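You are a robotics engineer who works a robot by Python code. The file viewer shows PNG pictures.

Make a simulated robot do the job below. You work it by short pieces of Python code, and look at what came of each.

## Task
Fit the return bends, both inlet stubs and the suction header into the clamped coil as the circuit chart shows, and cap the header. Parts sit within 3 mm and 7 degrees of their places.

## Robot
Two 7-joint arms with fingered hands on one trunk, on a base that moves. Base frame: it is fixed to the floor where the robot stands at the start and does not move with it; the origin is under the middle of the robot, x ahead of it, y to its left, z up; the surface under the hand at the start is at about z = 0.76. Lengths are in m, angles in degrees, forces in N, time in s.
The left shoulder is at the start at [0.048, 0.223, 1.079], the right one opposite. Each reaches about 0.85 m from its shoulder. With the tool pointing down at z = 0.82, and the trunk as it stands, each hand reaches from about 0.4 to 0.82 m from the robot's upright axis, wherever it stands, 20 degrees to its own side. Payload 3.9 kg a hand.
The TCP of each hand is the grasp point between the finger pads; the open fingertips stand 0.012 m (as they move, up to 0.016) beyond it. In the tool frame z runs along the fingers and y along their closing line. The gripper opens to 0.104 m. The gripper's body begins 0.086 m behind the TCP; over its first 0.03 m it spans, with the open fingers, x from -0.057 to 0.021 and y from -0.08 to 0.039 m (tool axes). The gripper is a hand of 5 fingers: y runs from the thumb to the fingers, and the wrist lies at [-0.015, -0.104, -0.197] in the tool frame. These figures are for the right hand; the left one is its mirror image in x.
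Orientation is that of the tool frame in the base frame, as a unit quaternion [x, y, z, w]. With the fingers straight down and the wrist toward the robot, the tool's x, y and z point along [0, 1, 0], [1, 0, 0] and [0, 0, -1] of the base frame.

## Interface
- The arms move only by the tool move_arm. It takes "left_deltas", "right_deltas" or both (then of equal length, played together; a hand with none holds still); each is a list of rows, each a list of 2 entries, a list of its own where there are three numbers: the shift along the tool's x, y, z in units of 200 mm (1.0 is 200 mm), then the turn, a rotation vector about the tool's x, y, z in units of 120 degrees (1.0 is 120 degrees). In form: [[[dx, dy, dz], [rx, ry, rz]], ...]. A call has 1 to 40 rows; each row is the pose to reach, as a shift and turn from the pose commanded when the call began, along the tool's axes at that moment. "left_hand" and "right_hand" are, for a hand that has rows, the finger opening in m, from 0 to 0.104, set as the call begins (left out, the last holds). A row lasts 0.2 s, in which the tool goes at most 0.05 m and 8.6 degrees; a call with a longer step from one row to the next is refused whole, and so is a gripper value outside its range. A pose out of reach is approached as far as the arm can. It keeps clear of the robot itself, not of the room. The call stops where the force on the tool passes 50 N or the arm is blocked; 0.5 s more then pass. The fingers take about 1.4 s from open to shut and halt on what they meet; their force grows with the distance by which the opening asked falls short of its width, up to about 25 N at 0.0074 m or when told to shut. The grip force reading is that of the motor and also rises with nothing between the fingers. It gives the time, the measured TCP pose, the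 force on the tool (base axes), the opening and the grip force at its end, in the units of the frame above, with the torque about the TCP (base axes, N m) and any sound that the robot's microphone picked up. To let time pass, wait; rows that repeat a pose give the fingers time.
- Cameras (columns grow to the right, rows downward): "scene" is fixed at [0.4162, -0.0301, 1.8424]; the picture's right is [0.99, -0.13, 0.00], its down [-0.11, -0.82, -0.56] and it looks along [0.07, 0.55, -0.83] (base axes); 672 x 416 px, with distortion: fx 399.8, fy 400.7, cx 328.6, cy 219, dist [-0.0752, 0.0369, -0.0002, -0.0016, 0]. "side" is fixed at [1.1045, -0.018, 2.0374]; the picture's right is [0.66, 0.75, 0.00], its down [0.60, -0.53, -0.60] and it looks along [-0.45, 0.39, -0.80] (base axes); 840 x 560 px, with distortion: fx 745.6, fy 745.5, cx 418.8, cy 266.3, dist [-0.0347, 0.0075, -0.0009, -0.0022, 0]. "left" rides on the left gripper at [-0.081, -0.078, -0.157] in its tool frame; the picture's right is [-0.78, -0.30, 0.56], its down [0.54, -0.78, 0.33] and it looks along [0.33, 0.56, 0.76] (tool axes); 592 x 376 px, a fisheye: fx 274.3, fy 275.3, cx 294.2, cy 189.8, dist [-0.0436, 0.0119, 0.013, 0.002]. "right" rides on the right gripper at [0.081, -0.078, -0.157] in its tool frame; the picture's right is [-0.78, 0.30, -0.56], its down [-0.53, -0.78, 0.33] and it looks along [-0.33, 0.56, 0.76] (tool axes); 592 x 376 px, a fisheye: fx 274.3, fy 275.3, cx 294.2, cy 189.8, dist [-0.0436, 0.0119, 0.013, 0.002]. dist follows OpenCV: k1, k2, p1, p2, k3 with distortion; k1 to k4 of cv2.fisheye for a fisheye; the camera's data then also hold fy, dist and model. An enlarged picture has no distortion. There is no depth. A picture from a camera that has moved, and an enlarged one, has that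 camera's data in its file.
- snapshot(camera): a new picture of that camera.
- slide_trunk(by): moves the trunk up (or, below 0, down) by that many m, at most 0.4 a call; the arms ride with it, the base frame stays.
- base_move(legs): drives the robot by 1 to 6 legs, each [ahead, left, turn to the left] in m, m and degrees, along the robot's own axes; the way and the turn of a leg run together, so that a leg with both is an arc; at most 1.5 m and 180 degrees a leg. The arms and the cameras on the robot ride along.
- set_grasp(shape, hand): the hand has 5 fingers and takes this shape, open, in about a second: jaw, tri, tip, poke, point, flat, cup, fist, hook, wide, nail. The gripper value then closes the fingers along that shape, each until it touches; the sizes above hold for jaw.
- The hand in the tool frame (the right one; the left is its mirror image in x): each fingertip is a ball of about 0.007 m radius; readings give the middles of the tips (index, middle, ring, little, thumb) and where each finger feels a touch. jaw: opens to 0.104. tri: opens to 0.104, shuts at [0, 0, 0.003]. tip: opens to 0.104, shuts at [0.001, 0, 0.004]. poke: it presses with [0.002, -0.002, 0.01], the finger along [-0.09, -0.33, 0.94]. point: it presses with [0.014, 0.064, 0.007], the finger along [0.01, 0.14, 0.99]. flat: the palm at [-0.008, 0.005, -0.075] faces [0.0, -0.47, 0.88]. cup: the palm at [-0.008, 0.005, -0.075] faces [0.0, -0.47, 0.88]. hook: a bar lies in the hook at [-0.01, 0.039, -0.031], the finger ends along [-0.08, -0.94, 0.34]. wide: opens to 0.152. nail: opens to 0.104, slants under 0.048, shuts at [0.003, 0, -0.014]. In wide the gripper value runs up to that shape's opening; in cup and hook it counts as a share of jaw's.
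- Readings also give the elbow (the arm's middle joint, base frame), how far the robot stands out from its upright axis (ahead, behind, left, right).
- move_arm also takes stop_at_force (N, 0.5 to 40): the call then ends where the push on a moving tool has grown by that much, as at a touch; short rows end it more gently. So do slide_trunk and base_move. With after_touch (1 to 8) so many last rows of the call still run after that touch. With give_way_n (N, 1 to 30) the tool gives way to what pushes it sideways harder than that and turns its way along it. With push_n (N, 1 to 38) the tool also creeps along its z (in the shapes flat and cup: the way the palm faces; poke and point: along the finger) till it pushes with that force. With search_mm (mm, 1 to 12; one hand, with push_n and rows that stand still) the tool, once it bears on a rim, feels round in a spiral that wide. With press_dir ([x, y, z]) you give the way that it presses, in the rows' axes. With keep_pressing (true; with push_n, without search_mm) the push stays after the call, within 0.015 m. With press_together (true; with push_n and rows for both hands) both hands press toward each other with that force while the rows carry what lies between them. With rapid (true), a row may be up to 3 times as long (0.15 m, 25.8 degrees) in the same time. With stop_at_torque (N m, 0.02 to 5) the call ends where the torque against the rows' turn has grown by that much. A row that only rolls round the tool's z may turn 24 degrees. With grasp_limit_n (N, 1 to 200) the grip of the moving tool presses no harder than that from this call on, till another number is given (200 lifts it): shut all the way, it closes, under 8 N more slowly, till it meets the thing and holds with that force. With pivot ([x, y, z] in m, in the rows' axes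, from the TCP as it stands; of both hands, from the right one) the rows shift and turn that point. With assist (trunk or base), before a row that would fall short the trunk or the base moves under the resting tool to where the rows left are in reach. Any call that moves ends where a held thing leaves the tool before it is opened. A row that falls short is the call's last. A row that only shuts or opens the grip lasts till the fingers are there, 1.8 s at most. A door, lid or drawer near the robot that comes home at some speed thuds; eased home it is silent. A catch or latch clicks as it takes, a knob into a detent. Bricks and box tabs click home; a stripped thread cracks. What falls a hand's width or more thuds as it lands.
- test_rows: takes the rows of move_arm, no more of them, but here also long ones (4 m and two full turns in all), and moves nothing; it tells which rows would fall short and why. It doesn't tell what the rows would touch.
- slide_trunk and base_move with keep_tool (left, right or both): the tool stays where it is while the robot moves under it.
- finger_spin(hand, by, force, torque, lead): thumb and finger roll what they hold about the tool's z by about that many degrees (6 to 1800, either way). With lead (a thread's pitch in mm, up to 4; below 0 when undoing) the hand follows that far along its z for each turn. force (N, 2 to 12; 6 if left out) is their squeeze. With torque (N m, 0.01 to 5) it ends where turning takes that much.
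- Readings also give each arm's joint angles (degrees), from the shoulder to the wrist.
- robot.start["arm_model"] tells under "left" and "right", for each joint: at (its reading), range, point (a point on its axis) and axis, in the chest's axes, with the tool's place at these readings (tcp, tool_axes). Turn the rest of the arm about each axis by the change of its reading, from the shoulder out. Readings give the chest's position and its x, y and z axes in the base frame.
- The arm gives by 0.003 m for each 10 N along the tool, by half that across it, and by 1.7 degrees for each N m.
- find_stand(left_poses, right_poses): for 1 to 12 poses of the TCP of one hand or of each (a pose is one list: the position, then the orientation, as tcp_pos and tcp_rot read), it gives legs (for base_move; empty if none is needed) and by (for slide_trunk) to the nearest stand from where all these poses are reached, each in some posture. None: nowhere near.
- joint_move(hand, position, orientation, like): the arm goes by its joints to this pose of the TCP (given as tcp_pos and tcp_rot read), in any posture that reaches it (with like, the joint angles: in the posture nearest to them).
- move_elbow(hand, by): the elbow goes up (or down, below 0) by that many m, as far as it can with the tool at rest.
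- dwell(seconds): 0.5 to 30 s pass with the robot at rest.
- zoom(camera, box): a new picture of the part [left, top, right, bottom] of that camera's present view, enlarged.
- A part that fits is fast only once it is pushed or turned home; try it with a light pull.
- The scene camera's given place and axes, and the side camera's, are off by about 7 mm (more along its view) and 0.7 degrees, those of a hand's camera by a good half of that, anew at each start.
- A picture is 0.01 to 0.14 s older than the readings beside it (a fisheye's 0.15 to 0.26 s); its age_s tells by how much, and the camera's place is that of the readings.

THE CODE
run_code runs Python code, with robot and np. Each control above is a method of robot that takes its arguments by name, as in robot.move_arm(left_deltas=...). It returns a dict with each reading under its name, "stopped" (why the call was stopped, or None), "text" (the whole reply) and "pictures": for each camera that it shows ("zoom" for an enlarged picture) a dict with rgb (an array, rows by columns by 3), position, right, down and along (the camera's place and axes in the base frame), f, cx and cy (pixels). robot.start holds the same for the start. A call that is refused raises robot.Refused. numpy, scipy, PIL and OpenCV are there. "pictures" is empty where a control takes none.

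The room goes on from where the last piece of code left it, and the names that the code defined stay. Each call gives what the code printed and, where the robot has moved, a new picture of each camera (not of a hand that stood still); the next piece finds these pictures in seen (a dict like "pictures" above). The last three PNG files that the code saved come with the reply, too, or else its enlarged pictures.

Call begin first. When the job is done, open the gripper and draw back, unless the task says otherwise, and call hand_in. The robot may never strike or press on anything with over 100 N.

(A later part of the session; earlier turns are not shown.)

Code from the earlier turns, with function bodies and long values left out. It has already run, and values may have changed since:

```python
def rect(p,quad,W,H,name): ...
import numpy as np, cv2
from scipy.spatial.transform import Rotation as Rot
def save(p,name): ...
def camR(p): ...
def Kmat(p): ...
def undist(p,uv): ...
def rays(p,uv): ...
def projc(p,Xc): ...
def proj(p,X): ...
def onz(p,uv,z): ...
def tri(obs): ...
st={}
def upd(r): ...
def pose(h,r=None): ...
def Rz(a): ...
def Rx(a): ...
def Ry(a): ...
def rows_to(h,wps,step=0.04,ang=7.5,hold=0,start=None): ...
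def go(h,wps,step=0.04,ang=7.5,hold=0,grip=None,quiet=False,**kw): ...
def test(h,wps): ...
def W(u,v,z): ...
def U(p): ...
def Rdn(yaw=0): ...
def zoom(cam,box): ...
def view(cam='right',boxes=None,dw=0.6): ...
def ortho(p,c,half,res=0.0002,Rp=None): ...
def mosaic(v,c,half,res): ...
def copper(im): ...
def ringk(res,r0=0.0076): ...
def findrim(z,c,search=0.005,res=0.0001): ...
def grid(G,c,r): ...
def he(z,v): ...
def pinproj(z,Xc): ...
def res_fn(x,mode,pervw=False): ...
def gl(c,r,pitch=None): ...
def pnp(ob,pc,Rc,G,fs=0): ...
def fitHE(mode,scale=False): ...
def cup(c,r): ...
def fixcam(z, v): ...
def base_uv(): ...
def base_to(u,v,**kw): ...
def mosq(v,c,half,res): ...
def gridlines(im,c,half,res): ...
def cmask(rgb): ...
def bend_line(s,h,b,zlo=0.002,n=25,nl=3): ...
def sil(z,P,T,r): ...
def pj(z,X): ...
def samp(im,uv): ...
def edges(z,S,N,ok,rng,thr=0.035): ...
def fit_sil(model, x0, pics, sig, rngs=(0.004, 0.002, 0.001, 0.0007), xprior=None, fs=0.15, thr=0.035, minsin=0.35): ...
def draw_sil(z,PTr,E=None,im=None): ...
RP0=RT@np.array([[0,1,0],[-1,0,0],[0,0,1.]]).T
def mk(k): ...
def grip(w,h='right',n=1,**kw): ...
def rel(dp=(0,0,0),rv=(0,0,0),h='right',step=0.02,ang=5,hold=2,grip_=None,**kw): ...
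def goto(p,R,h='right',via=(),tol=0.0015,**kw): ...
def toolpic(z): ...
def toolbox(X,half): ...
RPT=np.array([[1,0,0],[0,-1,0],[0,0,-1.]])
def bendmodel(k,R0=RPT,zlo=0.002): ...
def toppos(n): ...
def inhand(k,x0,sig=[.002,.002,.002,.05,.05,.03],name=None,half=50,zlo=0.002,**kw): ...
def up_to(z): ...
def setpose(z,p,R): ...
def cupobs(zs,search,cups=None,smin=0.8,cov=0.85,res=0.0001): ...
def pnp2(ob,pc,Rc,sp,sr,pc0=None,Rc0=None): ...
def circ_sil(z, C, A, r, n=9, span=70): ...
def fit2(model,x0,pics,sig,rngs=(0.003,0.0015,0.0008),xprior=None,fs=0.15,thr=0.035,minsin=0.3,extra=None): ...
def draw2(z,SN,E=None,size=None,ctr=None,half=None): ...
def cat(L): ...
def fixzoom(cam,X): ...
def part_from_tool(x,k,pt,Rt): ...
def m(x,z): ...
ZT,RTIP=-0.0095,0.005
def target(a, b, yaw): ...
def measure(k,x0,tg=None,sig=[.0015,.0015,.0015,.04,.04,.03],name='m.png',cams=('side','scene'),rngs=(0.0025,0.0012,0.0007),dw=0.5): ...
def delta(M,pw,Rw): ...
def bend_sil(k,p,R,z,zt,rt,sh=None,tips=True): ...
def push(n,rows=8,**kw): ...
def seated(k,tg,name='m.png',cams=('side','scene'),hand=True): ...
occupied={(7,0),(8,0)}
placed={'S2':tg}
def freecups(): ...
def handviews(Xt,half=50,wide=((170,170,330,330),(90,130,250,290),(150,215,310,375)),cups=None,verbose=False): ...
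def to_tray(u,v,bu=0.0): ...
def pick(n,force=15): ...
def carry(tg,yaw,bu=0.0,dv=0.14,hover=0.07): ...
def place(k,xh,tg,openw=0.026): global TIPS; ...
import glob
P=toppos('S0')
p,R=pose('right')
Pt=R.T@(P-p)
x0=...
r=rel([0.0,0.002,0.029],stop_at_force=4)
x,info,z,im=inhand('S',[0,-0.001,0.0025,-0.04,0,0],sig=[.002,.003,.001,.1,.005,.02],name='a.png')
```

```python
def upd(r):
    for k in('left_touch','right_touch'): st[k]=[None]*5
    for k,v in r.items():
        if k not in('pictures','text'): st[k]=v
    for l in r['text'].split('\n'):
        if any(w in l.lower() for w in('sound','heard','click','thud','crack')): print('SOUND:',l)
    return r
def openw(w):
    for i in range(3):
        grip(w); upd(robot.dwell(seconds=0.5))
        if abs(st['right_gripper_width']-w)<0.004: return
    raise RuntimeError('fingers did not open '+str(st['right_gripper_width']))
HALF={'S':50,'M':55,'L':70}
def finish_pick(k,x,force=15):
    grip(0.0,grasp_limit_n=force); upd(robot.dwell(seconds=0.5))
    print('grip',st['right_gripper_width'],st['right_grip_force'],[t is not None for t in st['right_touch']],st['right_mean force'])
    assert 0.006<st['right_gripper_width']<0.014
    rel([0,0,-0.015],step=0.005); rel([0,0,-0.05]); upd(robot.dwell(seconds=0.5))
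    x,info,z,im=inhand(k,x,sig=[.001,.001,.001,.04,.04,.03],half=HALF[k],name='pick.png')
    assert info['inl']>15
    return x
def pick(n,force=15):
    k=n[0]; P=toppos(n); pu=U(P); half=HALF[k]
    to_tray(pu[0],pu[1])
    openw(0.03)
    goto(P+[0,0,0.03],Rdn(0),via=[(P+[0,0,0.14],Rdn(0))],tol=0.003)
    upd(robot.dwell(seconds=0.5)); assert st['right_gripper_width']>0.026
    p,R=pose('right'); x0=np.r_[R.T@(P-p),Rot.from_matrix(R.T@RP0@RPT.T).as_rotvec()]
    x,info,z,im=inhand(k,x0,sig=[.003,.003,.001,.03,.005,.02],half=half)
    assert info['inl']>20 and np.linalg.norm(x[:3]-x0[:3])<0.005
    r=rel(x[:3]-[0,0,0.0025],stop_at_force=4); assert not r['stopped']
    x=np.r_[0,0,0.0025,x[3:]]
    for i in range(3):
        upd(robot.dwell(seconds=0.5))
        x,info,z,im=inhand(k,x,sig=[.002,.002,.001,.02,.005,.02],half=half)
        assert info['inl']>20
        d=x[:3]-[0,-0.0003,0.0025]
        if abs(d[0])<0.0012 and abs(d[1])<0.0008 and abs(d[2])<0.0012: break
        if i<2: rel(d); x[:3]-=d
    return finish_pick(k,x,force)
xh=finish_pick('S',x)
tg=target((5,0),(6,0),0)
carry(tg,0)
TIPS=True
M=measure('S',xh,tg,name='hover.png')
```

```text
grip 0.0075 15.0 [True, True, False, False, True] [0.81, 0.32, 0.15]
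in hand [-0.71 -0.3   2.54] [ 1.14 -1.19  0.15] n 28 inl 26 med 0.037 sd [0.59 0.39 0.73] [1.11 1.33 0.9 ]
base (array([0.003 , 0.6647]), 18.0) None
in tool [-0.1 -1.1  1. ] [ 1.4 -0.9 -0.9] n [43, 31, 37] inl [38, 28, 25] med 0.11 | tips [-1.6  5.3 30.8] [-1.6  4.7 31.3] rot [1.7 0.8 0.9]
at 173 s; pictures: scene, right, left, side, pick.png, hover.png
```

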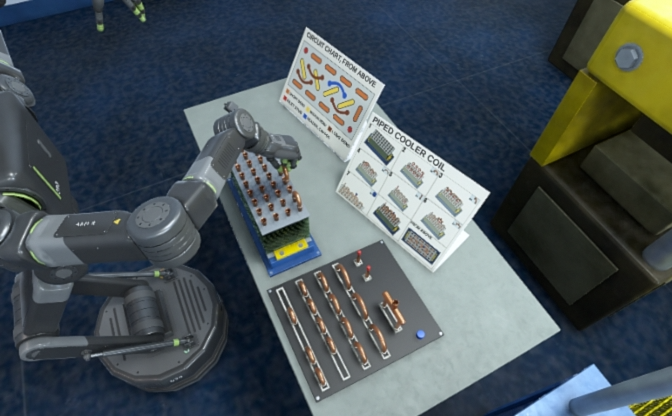

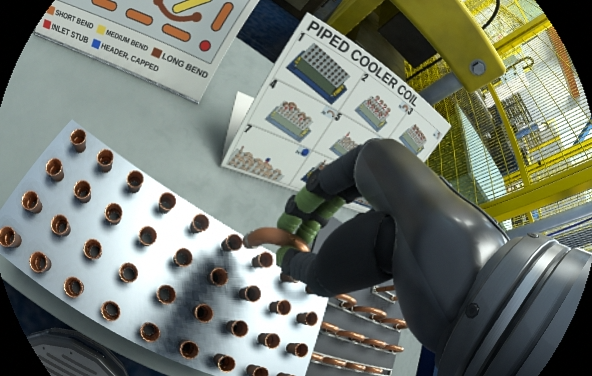

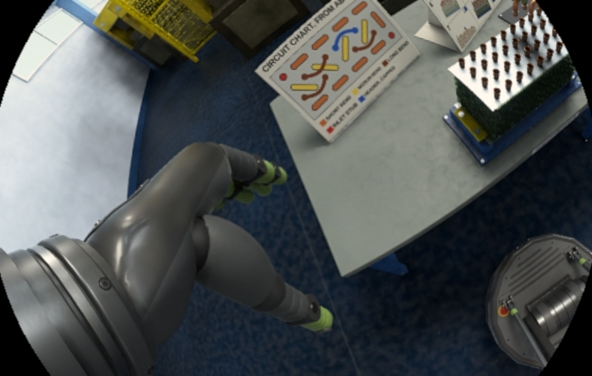

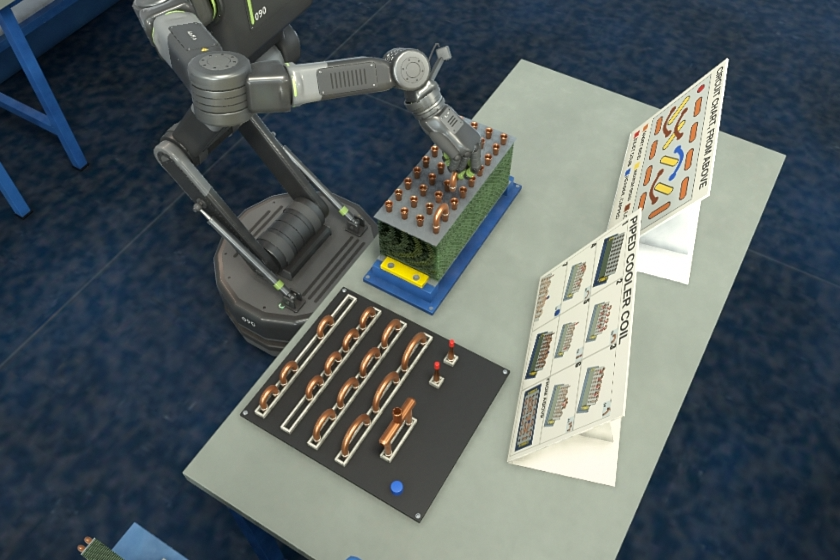

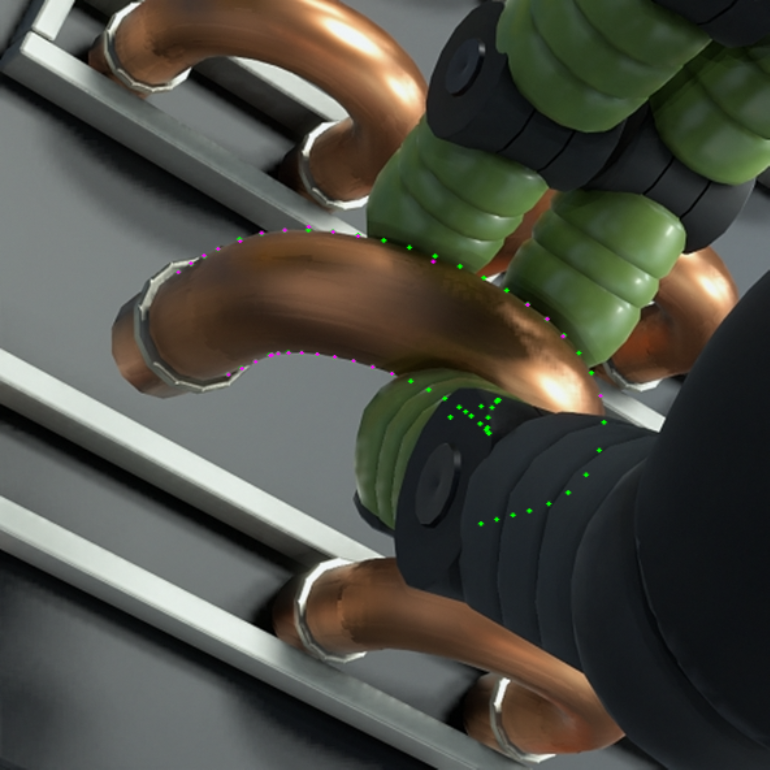

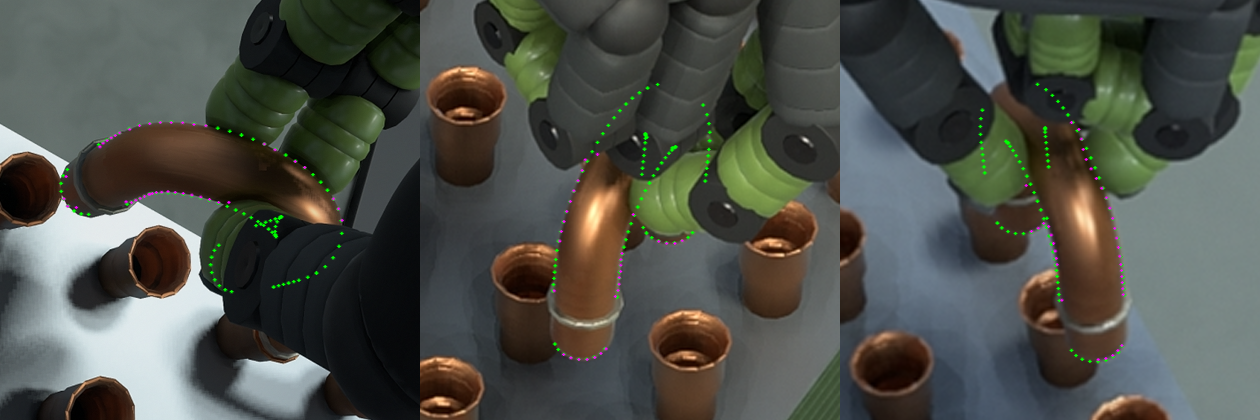

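```python
place('S',M['x'],tg); occupied|={(5,0),(6,0)}; placed['S0']=tg
```

```text
in tool [-0.1 -1.   1.2] [ 1.5 -1.  -1. ] n [45, 31, 35] inl [41, 28, 20] med 0.10 | tips [-1.9  5.1 30.8] [-1.9  4.5 31.3] rot [1.8 0.9 0.9]
in tool [-0.1 -1.   1.1] [ 1.3 -1.  -1.1] n [38, 18, 28] inl [32, 16, 15] med 0.14 | tips [ 1.5 -4.1  4.4] [ 1.5 -4.3  4.4] rot [-0.6  0.1  0.4]
in tool [-0.  -1.1  1. ] [ 1.6 -0.9 -0.8] n [39, 29, 20] inl [31, 27, 13] med 0.11 | tips [-0.1  0.7  3.2] [-0.1  1.1  3.1] rot [ 0.6 -0.2 -0.7]
in tool [ 0.1 -1.2  1. ] [ 1.5 -0.8 -0.9] n [37, 28, 22] inl [30, 25, 16] med 0.11 | tips [-0.2  0.1  2.5] [-0.2 -0.1  2.4] rot [-0.  -0.1  0.4]
STOP stopped in row 9 (right hand): the force on the tool changed by as much as was asked; the commanded pose now lies on the row's line, as far along as the tool got
in tool [ 0.2 -1.2  0.6] [ 2.1 -1.2 -1.7] n [34, 29, 24] inl [32, 26, 17] med 0.12 | tips [ 0.4  0.4 -9.1] [ 0.4 -0.3 -8.9] rot [0.5 0.3 1.1]
F [0.27, -0.84, 1.78]
seated: off [-0.3 -0.5  0.1] rot [-0.8  1.3  0.4] [50, 41, 41] [47, 36, 32] 0.1
at 185 s; pictures: scene, right, side, hover.png, in.png, seat.png
```

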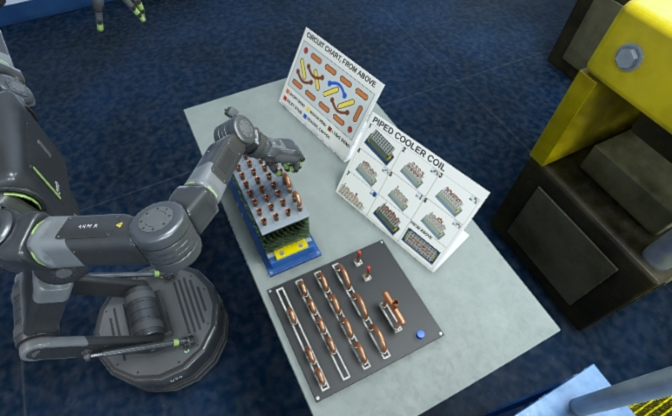

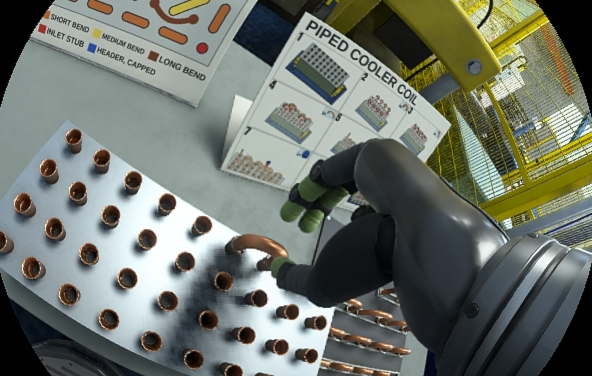

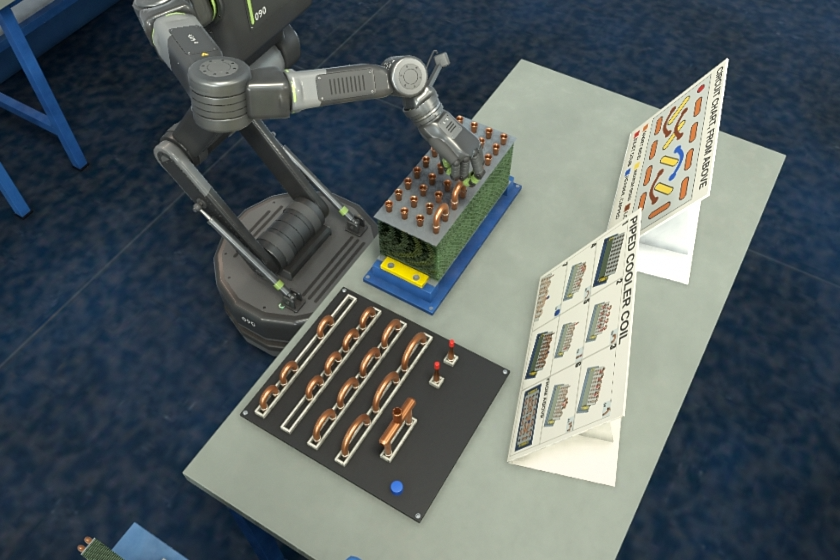

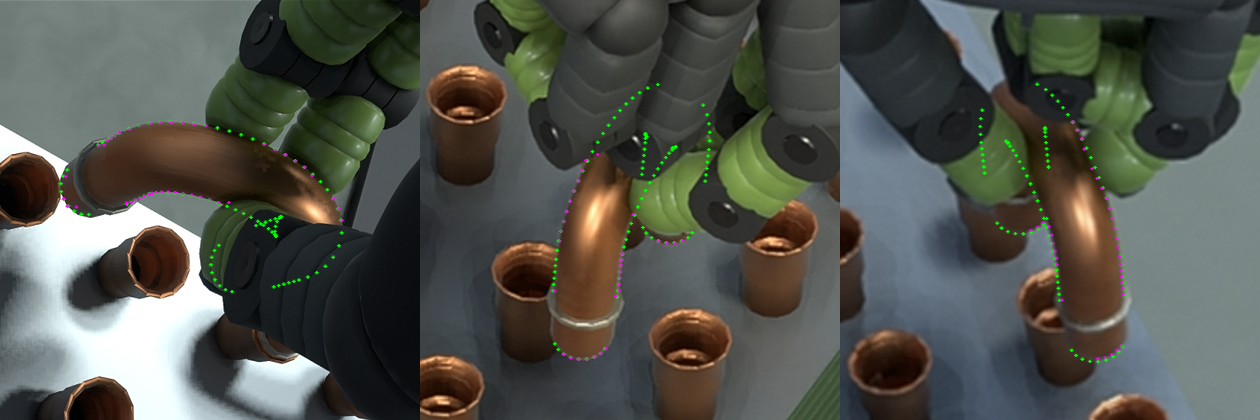

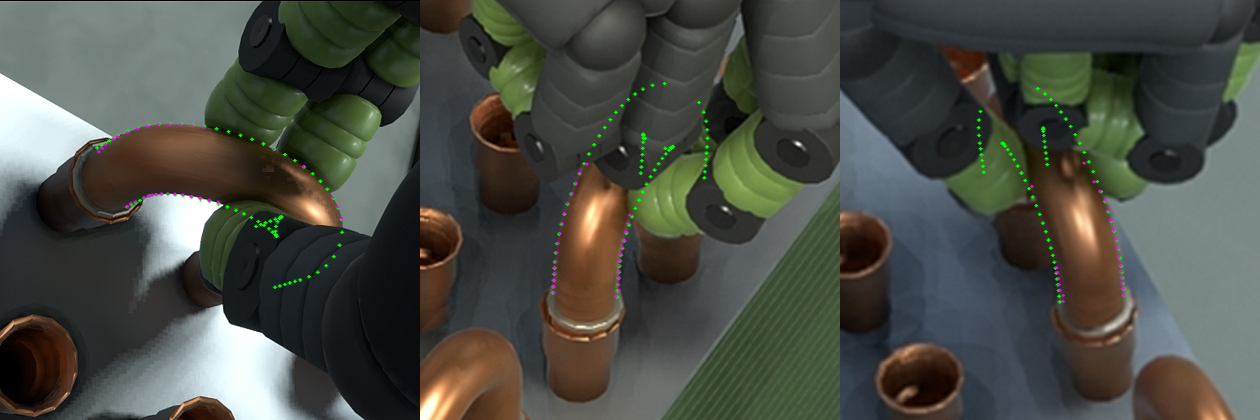

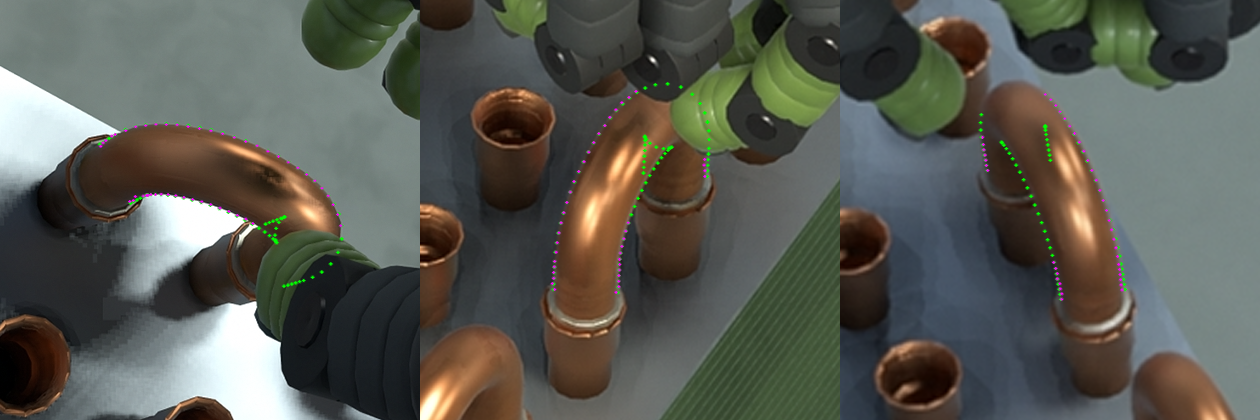

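```python
def cycle(n,a,b,yaw=0,**kw):
    global xh,tg
    xh=pick(n); tg=target(a,b,yaw); carry(tg,yaw,**kw)
    x=place(n[0],xh,tg); occupied.update({a,b}); placed[n]=tg
    assert np.abs(x[:3]).max()<0.0015 and np.degrees(np.abs(x[3:]).max())<4
cycle('S1',(3,0),(4,0))
```

```text
base (array([-0.0012,  0.3713]), 18.1) None
in hand [-0.55  0.19 28.95] [ 0.36 -0.2  -0.04] n 40 inl 38 med 0.066 sd [0.46 0.36 0.82] [0.76 0.28 0.63]
in hand [0.64 2.05 2.46] [ 0.1  -0.19 -0.1 ] n 49 inl 48 med 0.04 sd [0.43 0.34 0.65] [0.49 0.28 0.33]
in hand [-0.23 -0.42  3.02] [ 0.12 -0.19 -0.21] n 47 inl 46 med 0.041 sd [0.45 0.34 0.67] [0.53 0.28 0.33]
grip 0.0051 14.8 [True, True, False, False, True] [0.77, -0.09, 2.77]
Traceback (most recent call last):
  File "code42", line 7, in <module>
    cycle('S1',(3,0),(4,0))
    ~~~~~^^^^^^^^^^^^^^^^^^
  File "code42", line 4, in cycle
    xh=pick(n); tg=target(a,b,yaw); carry(tg,yaw,**kw)
  File "code40", line 41, in pick
    return finish_pick(k,x,force)
  File "code40", line 18, in finish_pick
    assert 0.006<st['right_gripper_width']<0.014
           ^^^^^^^^^^^^^^^^^^^^^^^^^^^^^^^^^^^^^
AssertionError
at 200 s; pictures: scene, right, left, side, 411_zoom.png, 414_zoom.png, 417_zoom.png
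```

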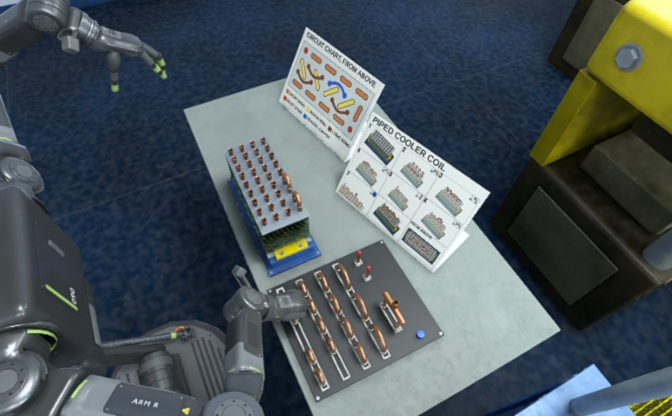

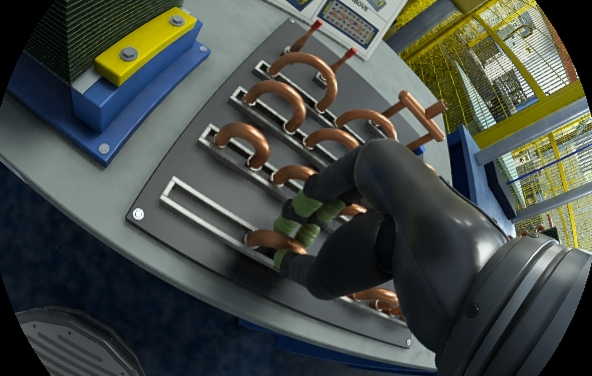

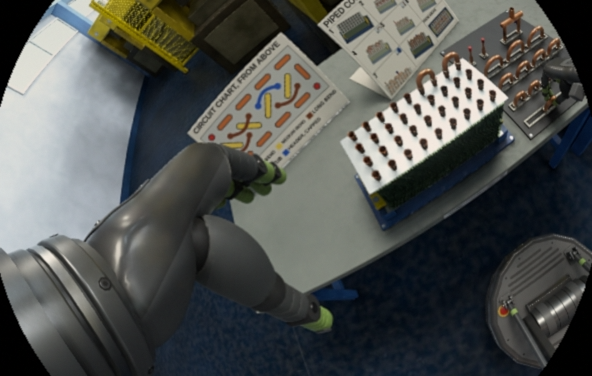

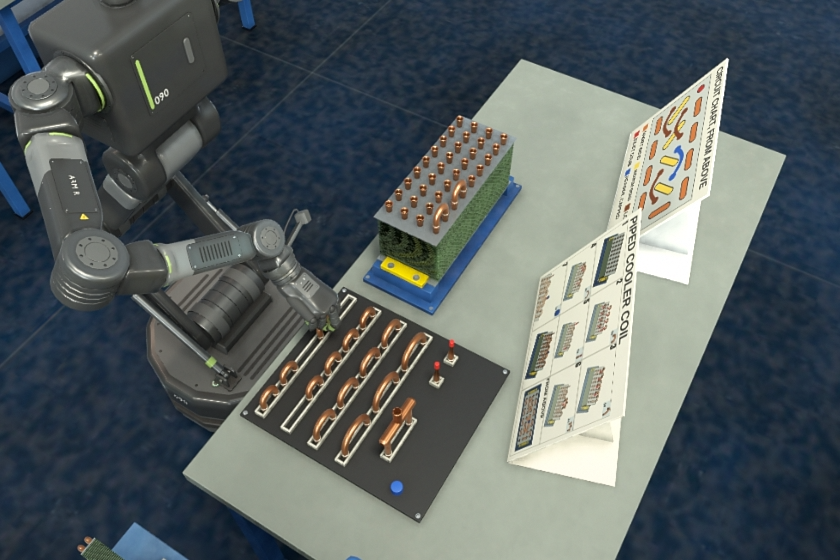

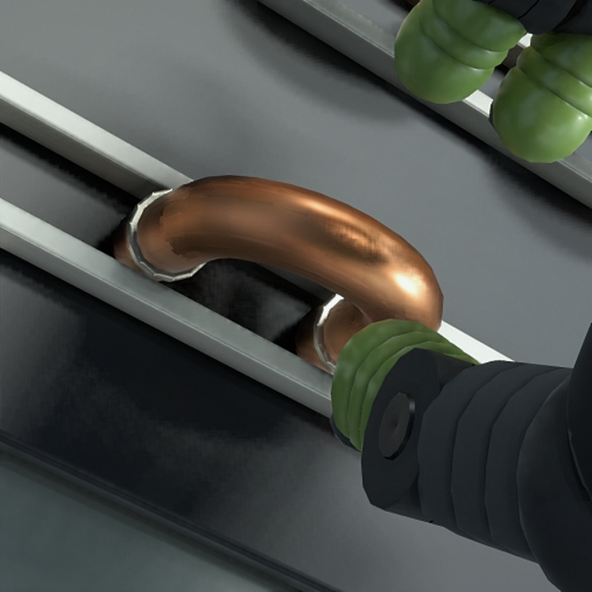

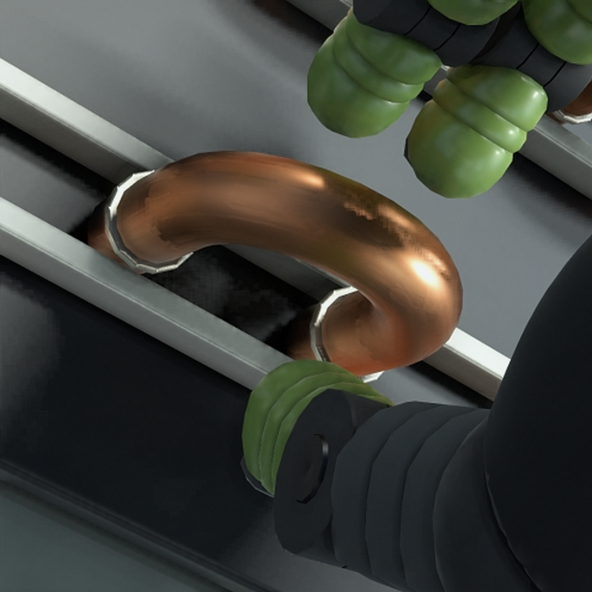

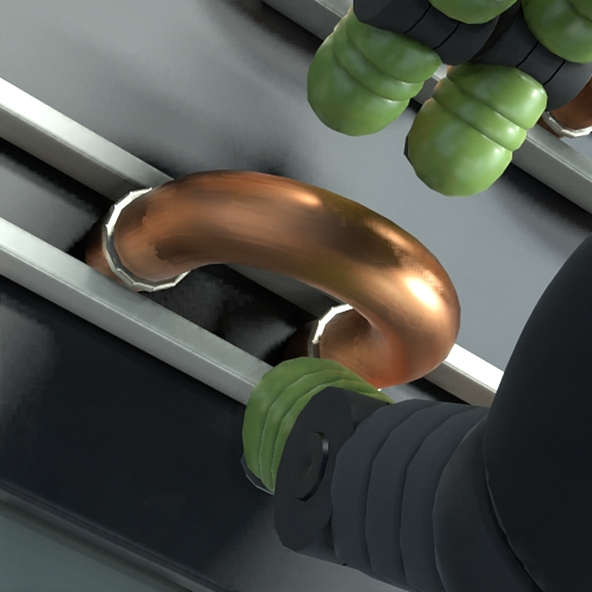

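```python
print(st['right_fingertips'],st['right_touch'])
openw(0.028)
GZ={'S':0.0008,'M':0.0012,'L':0.0015}
def center_on(k,x):
    for i in range(4):
        upd(robot.dwell(seconds=0.5))
        x,info,z,im=inhand(k,x,sig=[.002,.002,.001,.02,.005,.02],half=HALF[k])
        assert info['inl']>20
        d=x[:3]-[0,-0.0003,GZ[k]]
        if abs(d[0])<0.0012 and abs(d[1])<0.0008 and abs(d[2])<0.0008: break
        if i<3: rel(d); x[:3]-=d
    return x
def pick(n,force=15):
    k=n[0]; P=toppos(n); pu=U(P); half=HALF[k]
    to_tray(pu[0],pu[1])
    openw(0.03)
    goto(P+[0,0,0.03],Rdn(0),via=[(P+[0,0,0.14],Rdn(0))],tol=0.003)
    upd(robot.dwell(seconds=0.5)); assert st['right_gripper_width']>0.026
    p,R=pose('right'); x0=np.r_[R.T@(P-p),Rot.from_matrix(R.T@RP0@RPT.T).as_rotvec()]
    x,info,z,im=inhand(k,x0,sig=[.003,.003,.001,.03,.005,.02],half=half)
    assert info['inl']>20 and np.linalg.norm(x[:3]-x0[:3])<0.005
    r=rel(x[:3]-[0,0,GZ[k]],stop_at_force=4); assert not r['stopped']
    x=center_on(k,np.r_[0,0,GZ[k],x[3:]])
    return finish_pick(k,x,force)
x=center_on('S',np.r_[0,0,0.003,0,0,0])
xh=finish_pick('S',x); print(st['right_fingertips'],st['right_touch'])
```

```text
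[[0.0084, 0.0074, 0.004], [-0.009, 0.0074, 0.0047], [-0.0248, -0.0062, -0.0654], [-0.0369, -0.0062, -0.0699], [0.0001, -0.0142, 0.0031]] [[0.0085, 0.0028, 0.0049], [-0.0087, 0.0033, 0.0058], None, None, [-0.0003, -0.0086, 0.0038]]
in hand [-0.84  0.88  2.72] [-0.03 -0.   -0.21] n 48 inl 46 med 0.058 sd [0.46 0.35 0.68] [0.52 0.28 0.33]
in hand [-0.64  0.45  0.44] [ 0.08 -0.01 -0.15] n 48 inl 46 med 0.053 sd [0.46 0.35 0.68] [0.51 0.28 0.33]
grip 0.0036 15.2 [True, True, False, False, True] [1.36, 0.54, 0.13]
Traceback (most recent call last):
  File "code43", line 27, in <module>
    xh=finish_pick('S',x); print(st['right_fingertips'],st['right_touch'])
  File "code40", line 18, in finish_pick
    assert 0.006<st['right_gripper_width']<0.014
           ^^^^^^^^^^^^^^^^^^^^^^^^^^^^^^^^^^^^^
AssertionError
at 206 s; pictures: scene, right, side, 424_zoom.png, 427_zoom.png
```

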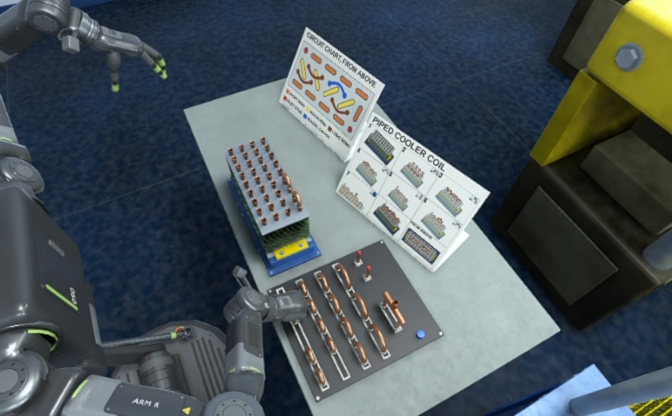

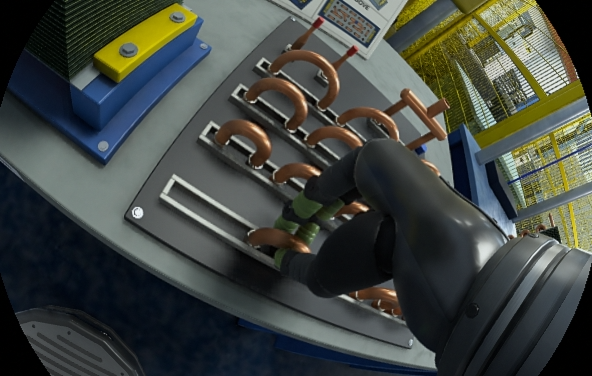

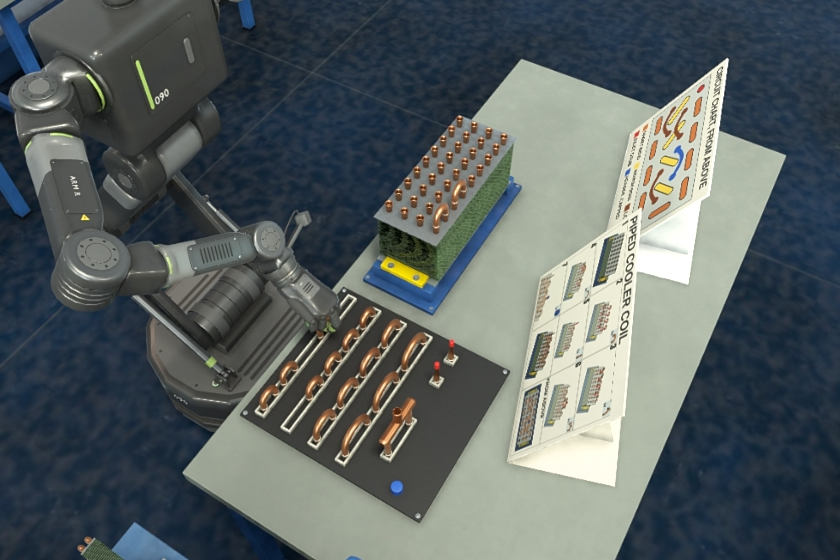

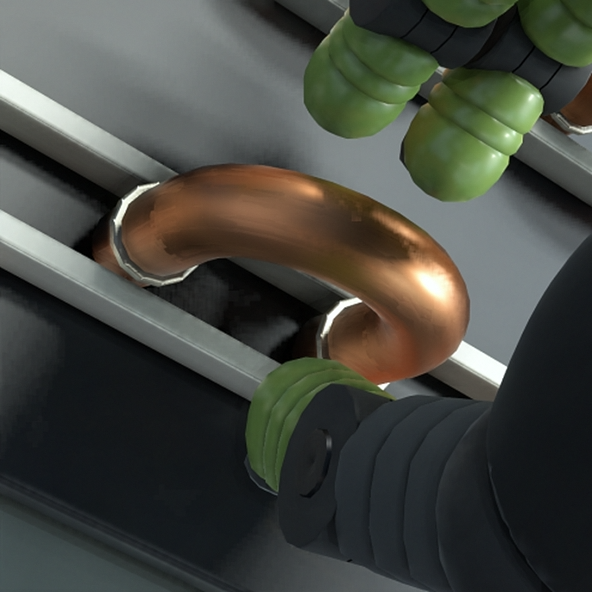

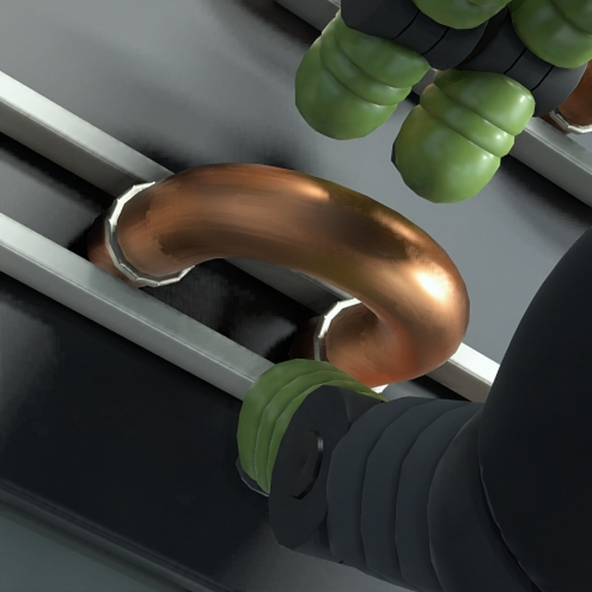

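```python
print(st['right_fingertips'],st['right_touch'])
x1,info,z,im=inhand('S',[0,-0.002,0.0008,-0.05,0,0],sig=[.002,.003,.001,.1,.02,.02],name='a.png')
```

```text
[[0.0091, 0.0072, 0.0059], [-0.009, 0.0084, 0.0045], [-0.0252, -0.006, -0.0639], [-0.0364, -0.0062, -0.0689], [-0.0006, -0.0128, 0.003]] [[0.0095, 0.0031, 0.004], [-0.0089, 0.0026, 0.0035], None, None, [0.0004, -0.0092, 0.0007]]
in hand [-1.36 -2.27 -0.02] [-3.54 -0.   -0.94] n 31 inl 28 med 0.063 sd [0.68 0.43 0.83] [0.86 1.03 0.78]
at 206 s; pictures: a.png
```

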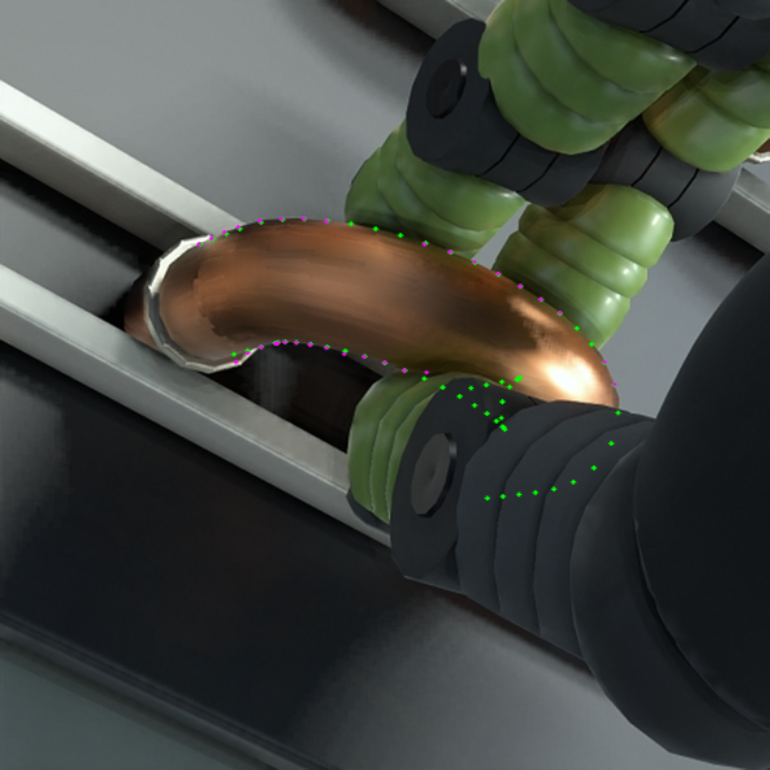

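```python
GZ={'S':0.0016,'M':0.002,'L':0.0022}
def touchgap():
    t=st['right_touch']
    assert t[0] is not None and t[1] is not None and t[4] is not None, t
    yf=(t[0][1]+t[1][1])/2; return yf-t[4][1],(yf+t[4][1])/2
def finish_pick(k,x,force=15,close=True):
    if close: grip(0.0,grasp_limit_n=force); upd(robot.dwell(seconds=0.5))
    gap,yc=touchgap(); print('grip gap %.4f centre %.4f'%(gap,yc),st['right_grip_force'],st['right_mean force'])
    assert 0.009<gap<0.0145
    rel([0,0,-0.015],step=0.005); rel([0,0,-0.05]); upd(robot.dwell(seconds=0.5))
    gap,yc=touchgap(); x=np.array(x); x[3]+=(yc-x[1])/0.04; x[1]=yc
    x,info,z,im=inhand(k,x,sig=[.001,.001,.001,.06,.04,.03],half=HALF[k],name='pick.png')
    assert info['inl']>15
    return x
xh=finish_pick('S',x1,close=False)
tg=target((3,0),(4,0),0); carry(tg,0)
place('S',xh,tg); occupied|={(3,0),(4,0)}; placed['S1']=tg
```

```text
grip gap 0.0120 centre -0.0032 15.2 [1.36, 0.54, 0.13]
Traceback (most recent call last):
  File "code45", line 16, in <module>
    xh=finish_pick('S',x1,close=False)
  File "code45", line 12, in finish_pick
    gap,yc=touchgap(); x=np.array(x); x[3]+=(yc-x[1])/0.04; x[1]=yc
           ~~~~~~~~^^
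  File "code45", line 5, in touchgap
    assert t[0] is not None and t[1] is not None and t[4] is not None, t
           ^^^^^^^^^^^^^^^^^^^^^^^^^^^^^^^^^^^^^^^^^^^^^^^^^^^^^^^^^^
AssertionError: [[0.009, 0.0039, -0.0164], None, None, None, None]
at 209 s; pictures: scene, right, side
```

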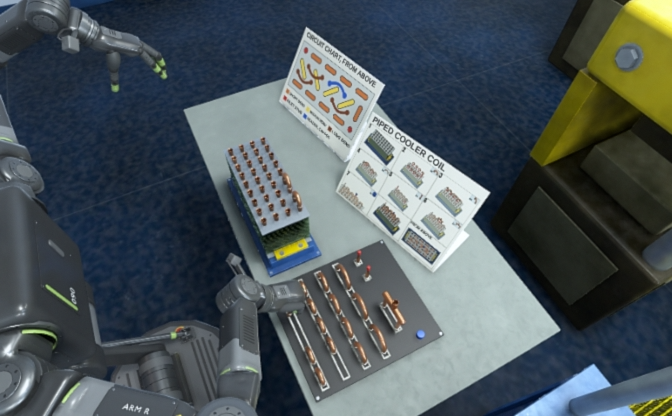

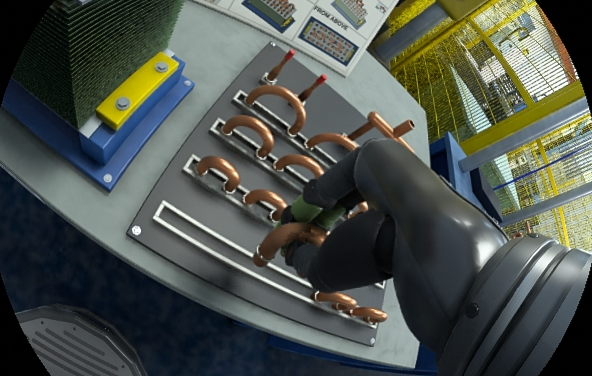

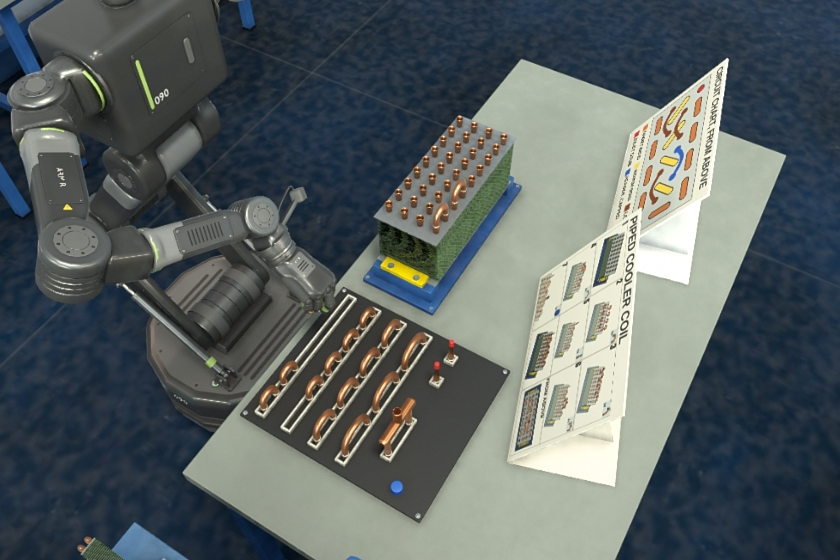

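```python
print(st['right_fingertips'],st['right_touch'],U(pose('right')[0]),st['right_grip_force'])
zA=zoom('right',[235,180,355,300]); save(zA,'a.png')
p,R=pose('right')
zB=fixzoom('side',p); zC=fixzoom('scene',p)
save(np.hstack([zB['rgb'],cv2.resize(zC['rgb'],(int(672*564/416),564))]),'b.png')
pl,Rl=pose('left'); L=robot.snapshot(camera='left')['pictures']['left']; q=proj(L,p)[0]; print(q)
zD=zoom('left',[q[0]-35,q[1]-35,min(591,q[0]+35),q[1]+35]); save(zD,'c.png')
```

```text
[[0.0086, 0.001, 0.003], [-0.0096, 0.0021, 0.0023], [-0.0254, -0.0039, -0.0652], [-0.0372, -0.006, -0.0707], [0.0002, -0.0041, 0.0008]] [[0.009, 0.0039, -0.0164], None, None, None, None] [0.473  0.2296 0.871 ] 14.8
[558.7765  80.1052]
at 209 s; pictures: a.png, b.png, c.png
```

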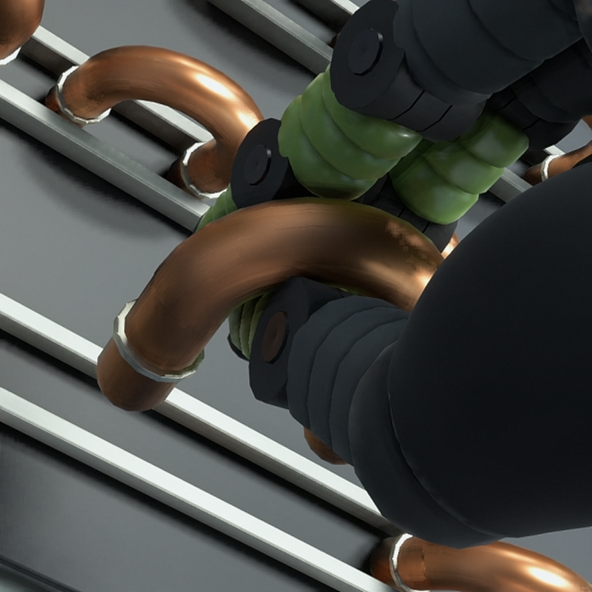

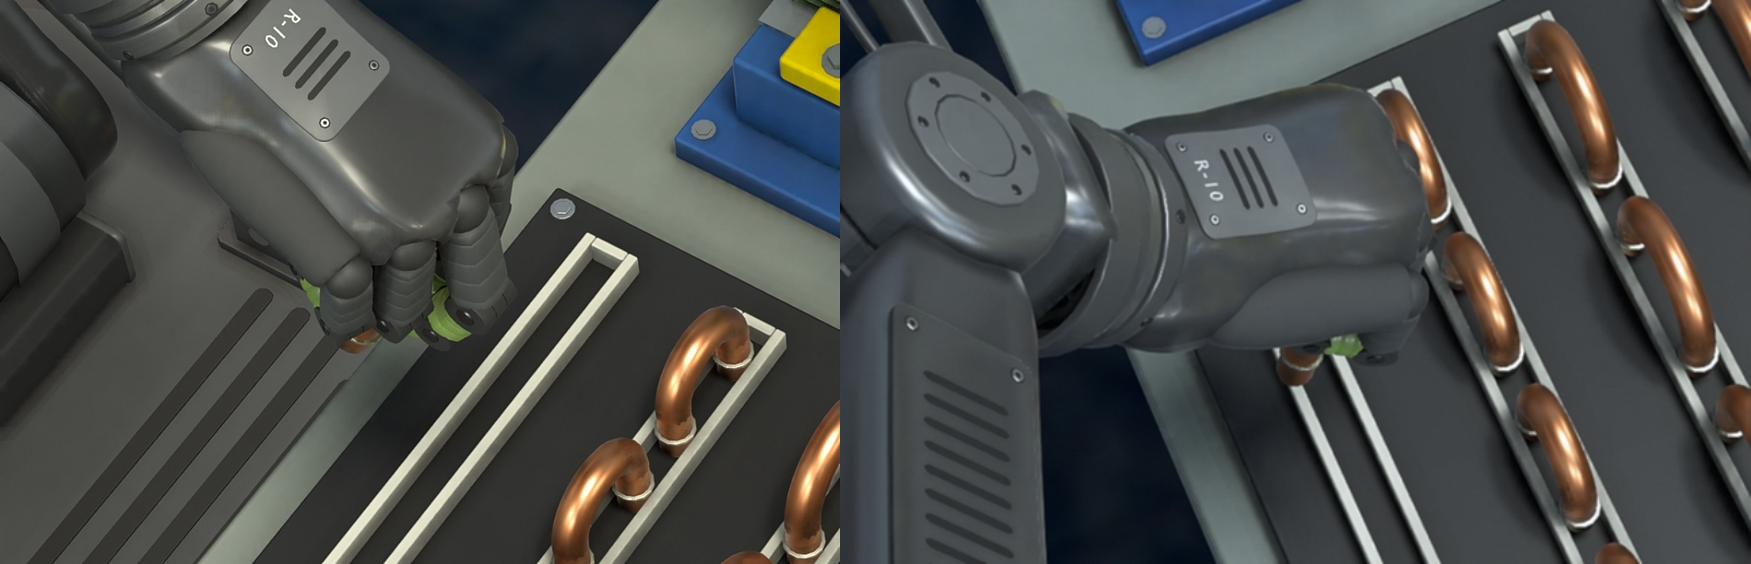

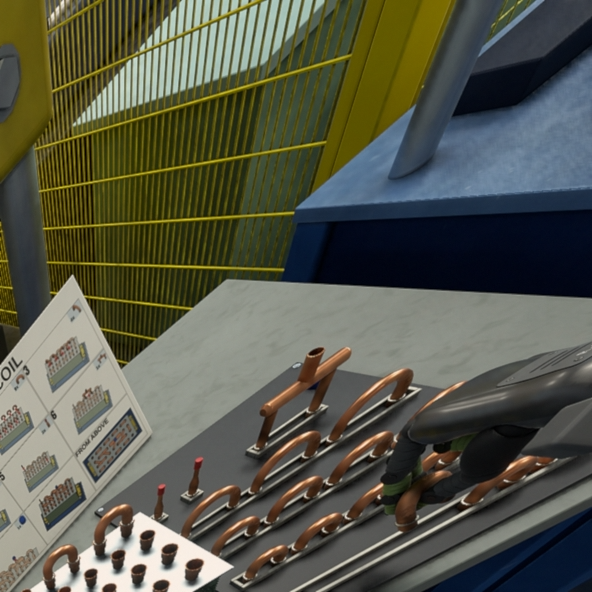

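```python
zt=toolpic(zA)
best=[]
def mt(x,z): 
    R=Rot.from_rotvec(x[3:6]).as_matrix()@RPT
    return bend_sil('S',x[:3]-R[:,2]*0.029,R,z,ZT,RTIP)
TIPS=True
for ang in(25,35,45,55):
  for zz in(-0.014,-0.018):
    for yy in(-0.004,0):
        x0=np.r_[0,yy,zz,np.radians(ang),0,0]
        x,info=fit2(mt,x0,[zt],[.003,.003,.003,.2,.15,.15],rngs=(0.005,0.003,0.0015,0.0008))
        best.append((info['inl'][0],x,info))
best.sort(key=lambda a:-a[0])
for b in best[:5]: print(b[0],np.round(b[1][:3]*1000,1),np.round(np.degrees(b[1][3:]),1),round(b[2]['med'],3))
xk=best[0][1]; save(cv2.resize(draw2(zt,mt(xk,zt),best[0][2]['E'][0]),None,fx=1.4,fy=1.4),'a.png')
print(st['right_joint angles'])
p,R=pose('right')
for a in(-15,-25,-35,-45): print(a,test('right',[(p,Rdn(0)@Rx(a)),(p-[0,0,0.075],Rdn(0)@Rx(a))]).split('\n')[0])
```

```text
53 [  1.2   0.6 -19.4] [27.6 -8.  -9.6] 0.097
53 [  1.1   0.8 -19. ] [27.9 -7.9 -9.7] 0.1
53 [  1.2   0.6 -19.4] [27.6 -7.9 -9.6] 0.091
53 [  1.2   0.7 -19.3] [27.7 -8.  -9.6] 0.103
53 [  1.    1.  -18.8] [28.1 -7.7 -9.8] 0.095
[88.1, 40.8, -112.7, 112.8, -142.9, 63.8, -87.6]
-15 right hand would fall short: row 2 (row 2: joint 3, 5 at its end (1 is at the shoulder); short by 0.067 m and 1.0 degrees; another posture of the arm reaches the last pose; with assist the robot looks for a place from which the rows are in reach)
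-25 right hand would fall short: row 2, 3 (row 2: joint 3, 5 at its end (1 is at the shoulder); short by 0.002 m and 9.0 degrees; another posture of the arm reaches the last pose; with assist the robot looks for a place from which the rows are in reach)
-35 right hand would fall short: row 2, 3 (row 2: joint 3, 5 at its end (1 is at the shoulder); short by 0.002 m and 20.0 degrees; another posture of the arm reaches the last pose; with assist the robot looks for a place from which the rows are in reach)
-45 right hand would fall short: row 2, 3, 4 (row 2: joint 5 at its end (1 is at the shoulder); short by 0.0 m and 15.0 degrees; another posture of the arm reaches the last pose; with assist the robot looks for a place from which the rows are in reach)
at 209 s; pictures: scene, side, a.png
```

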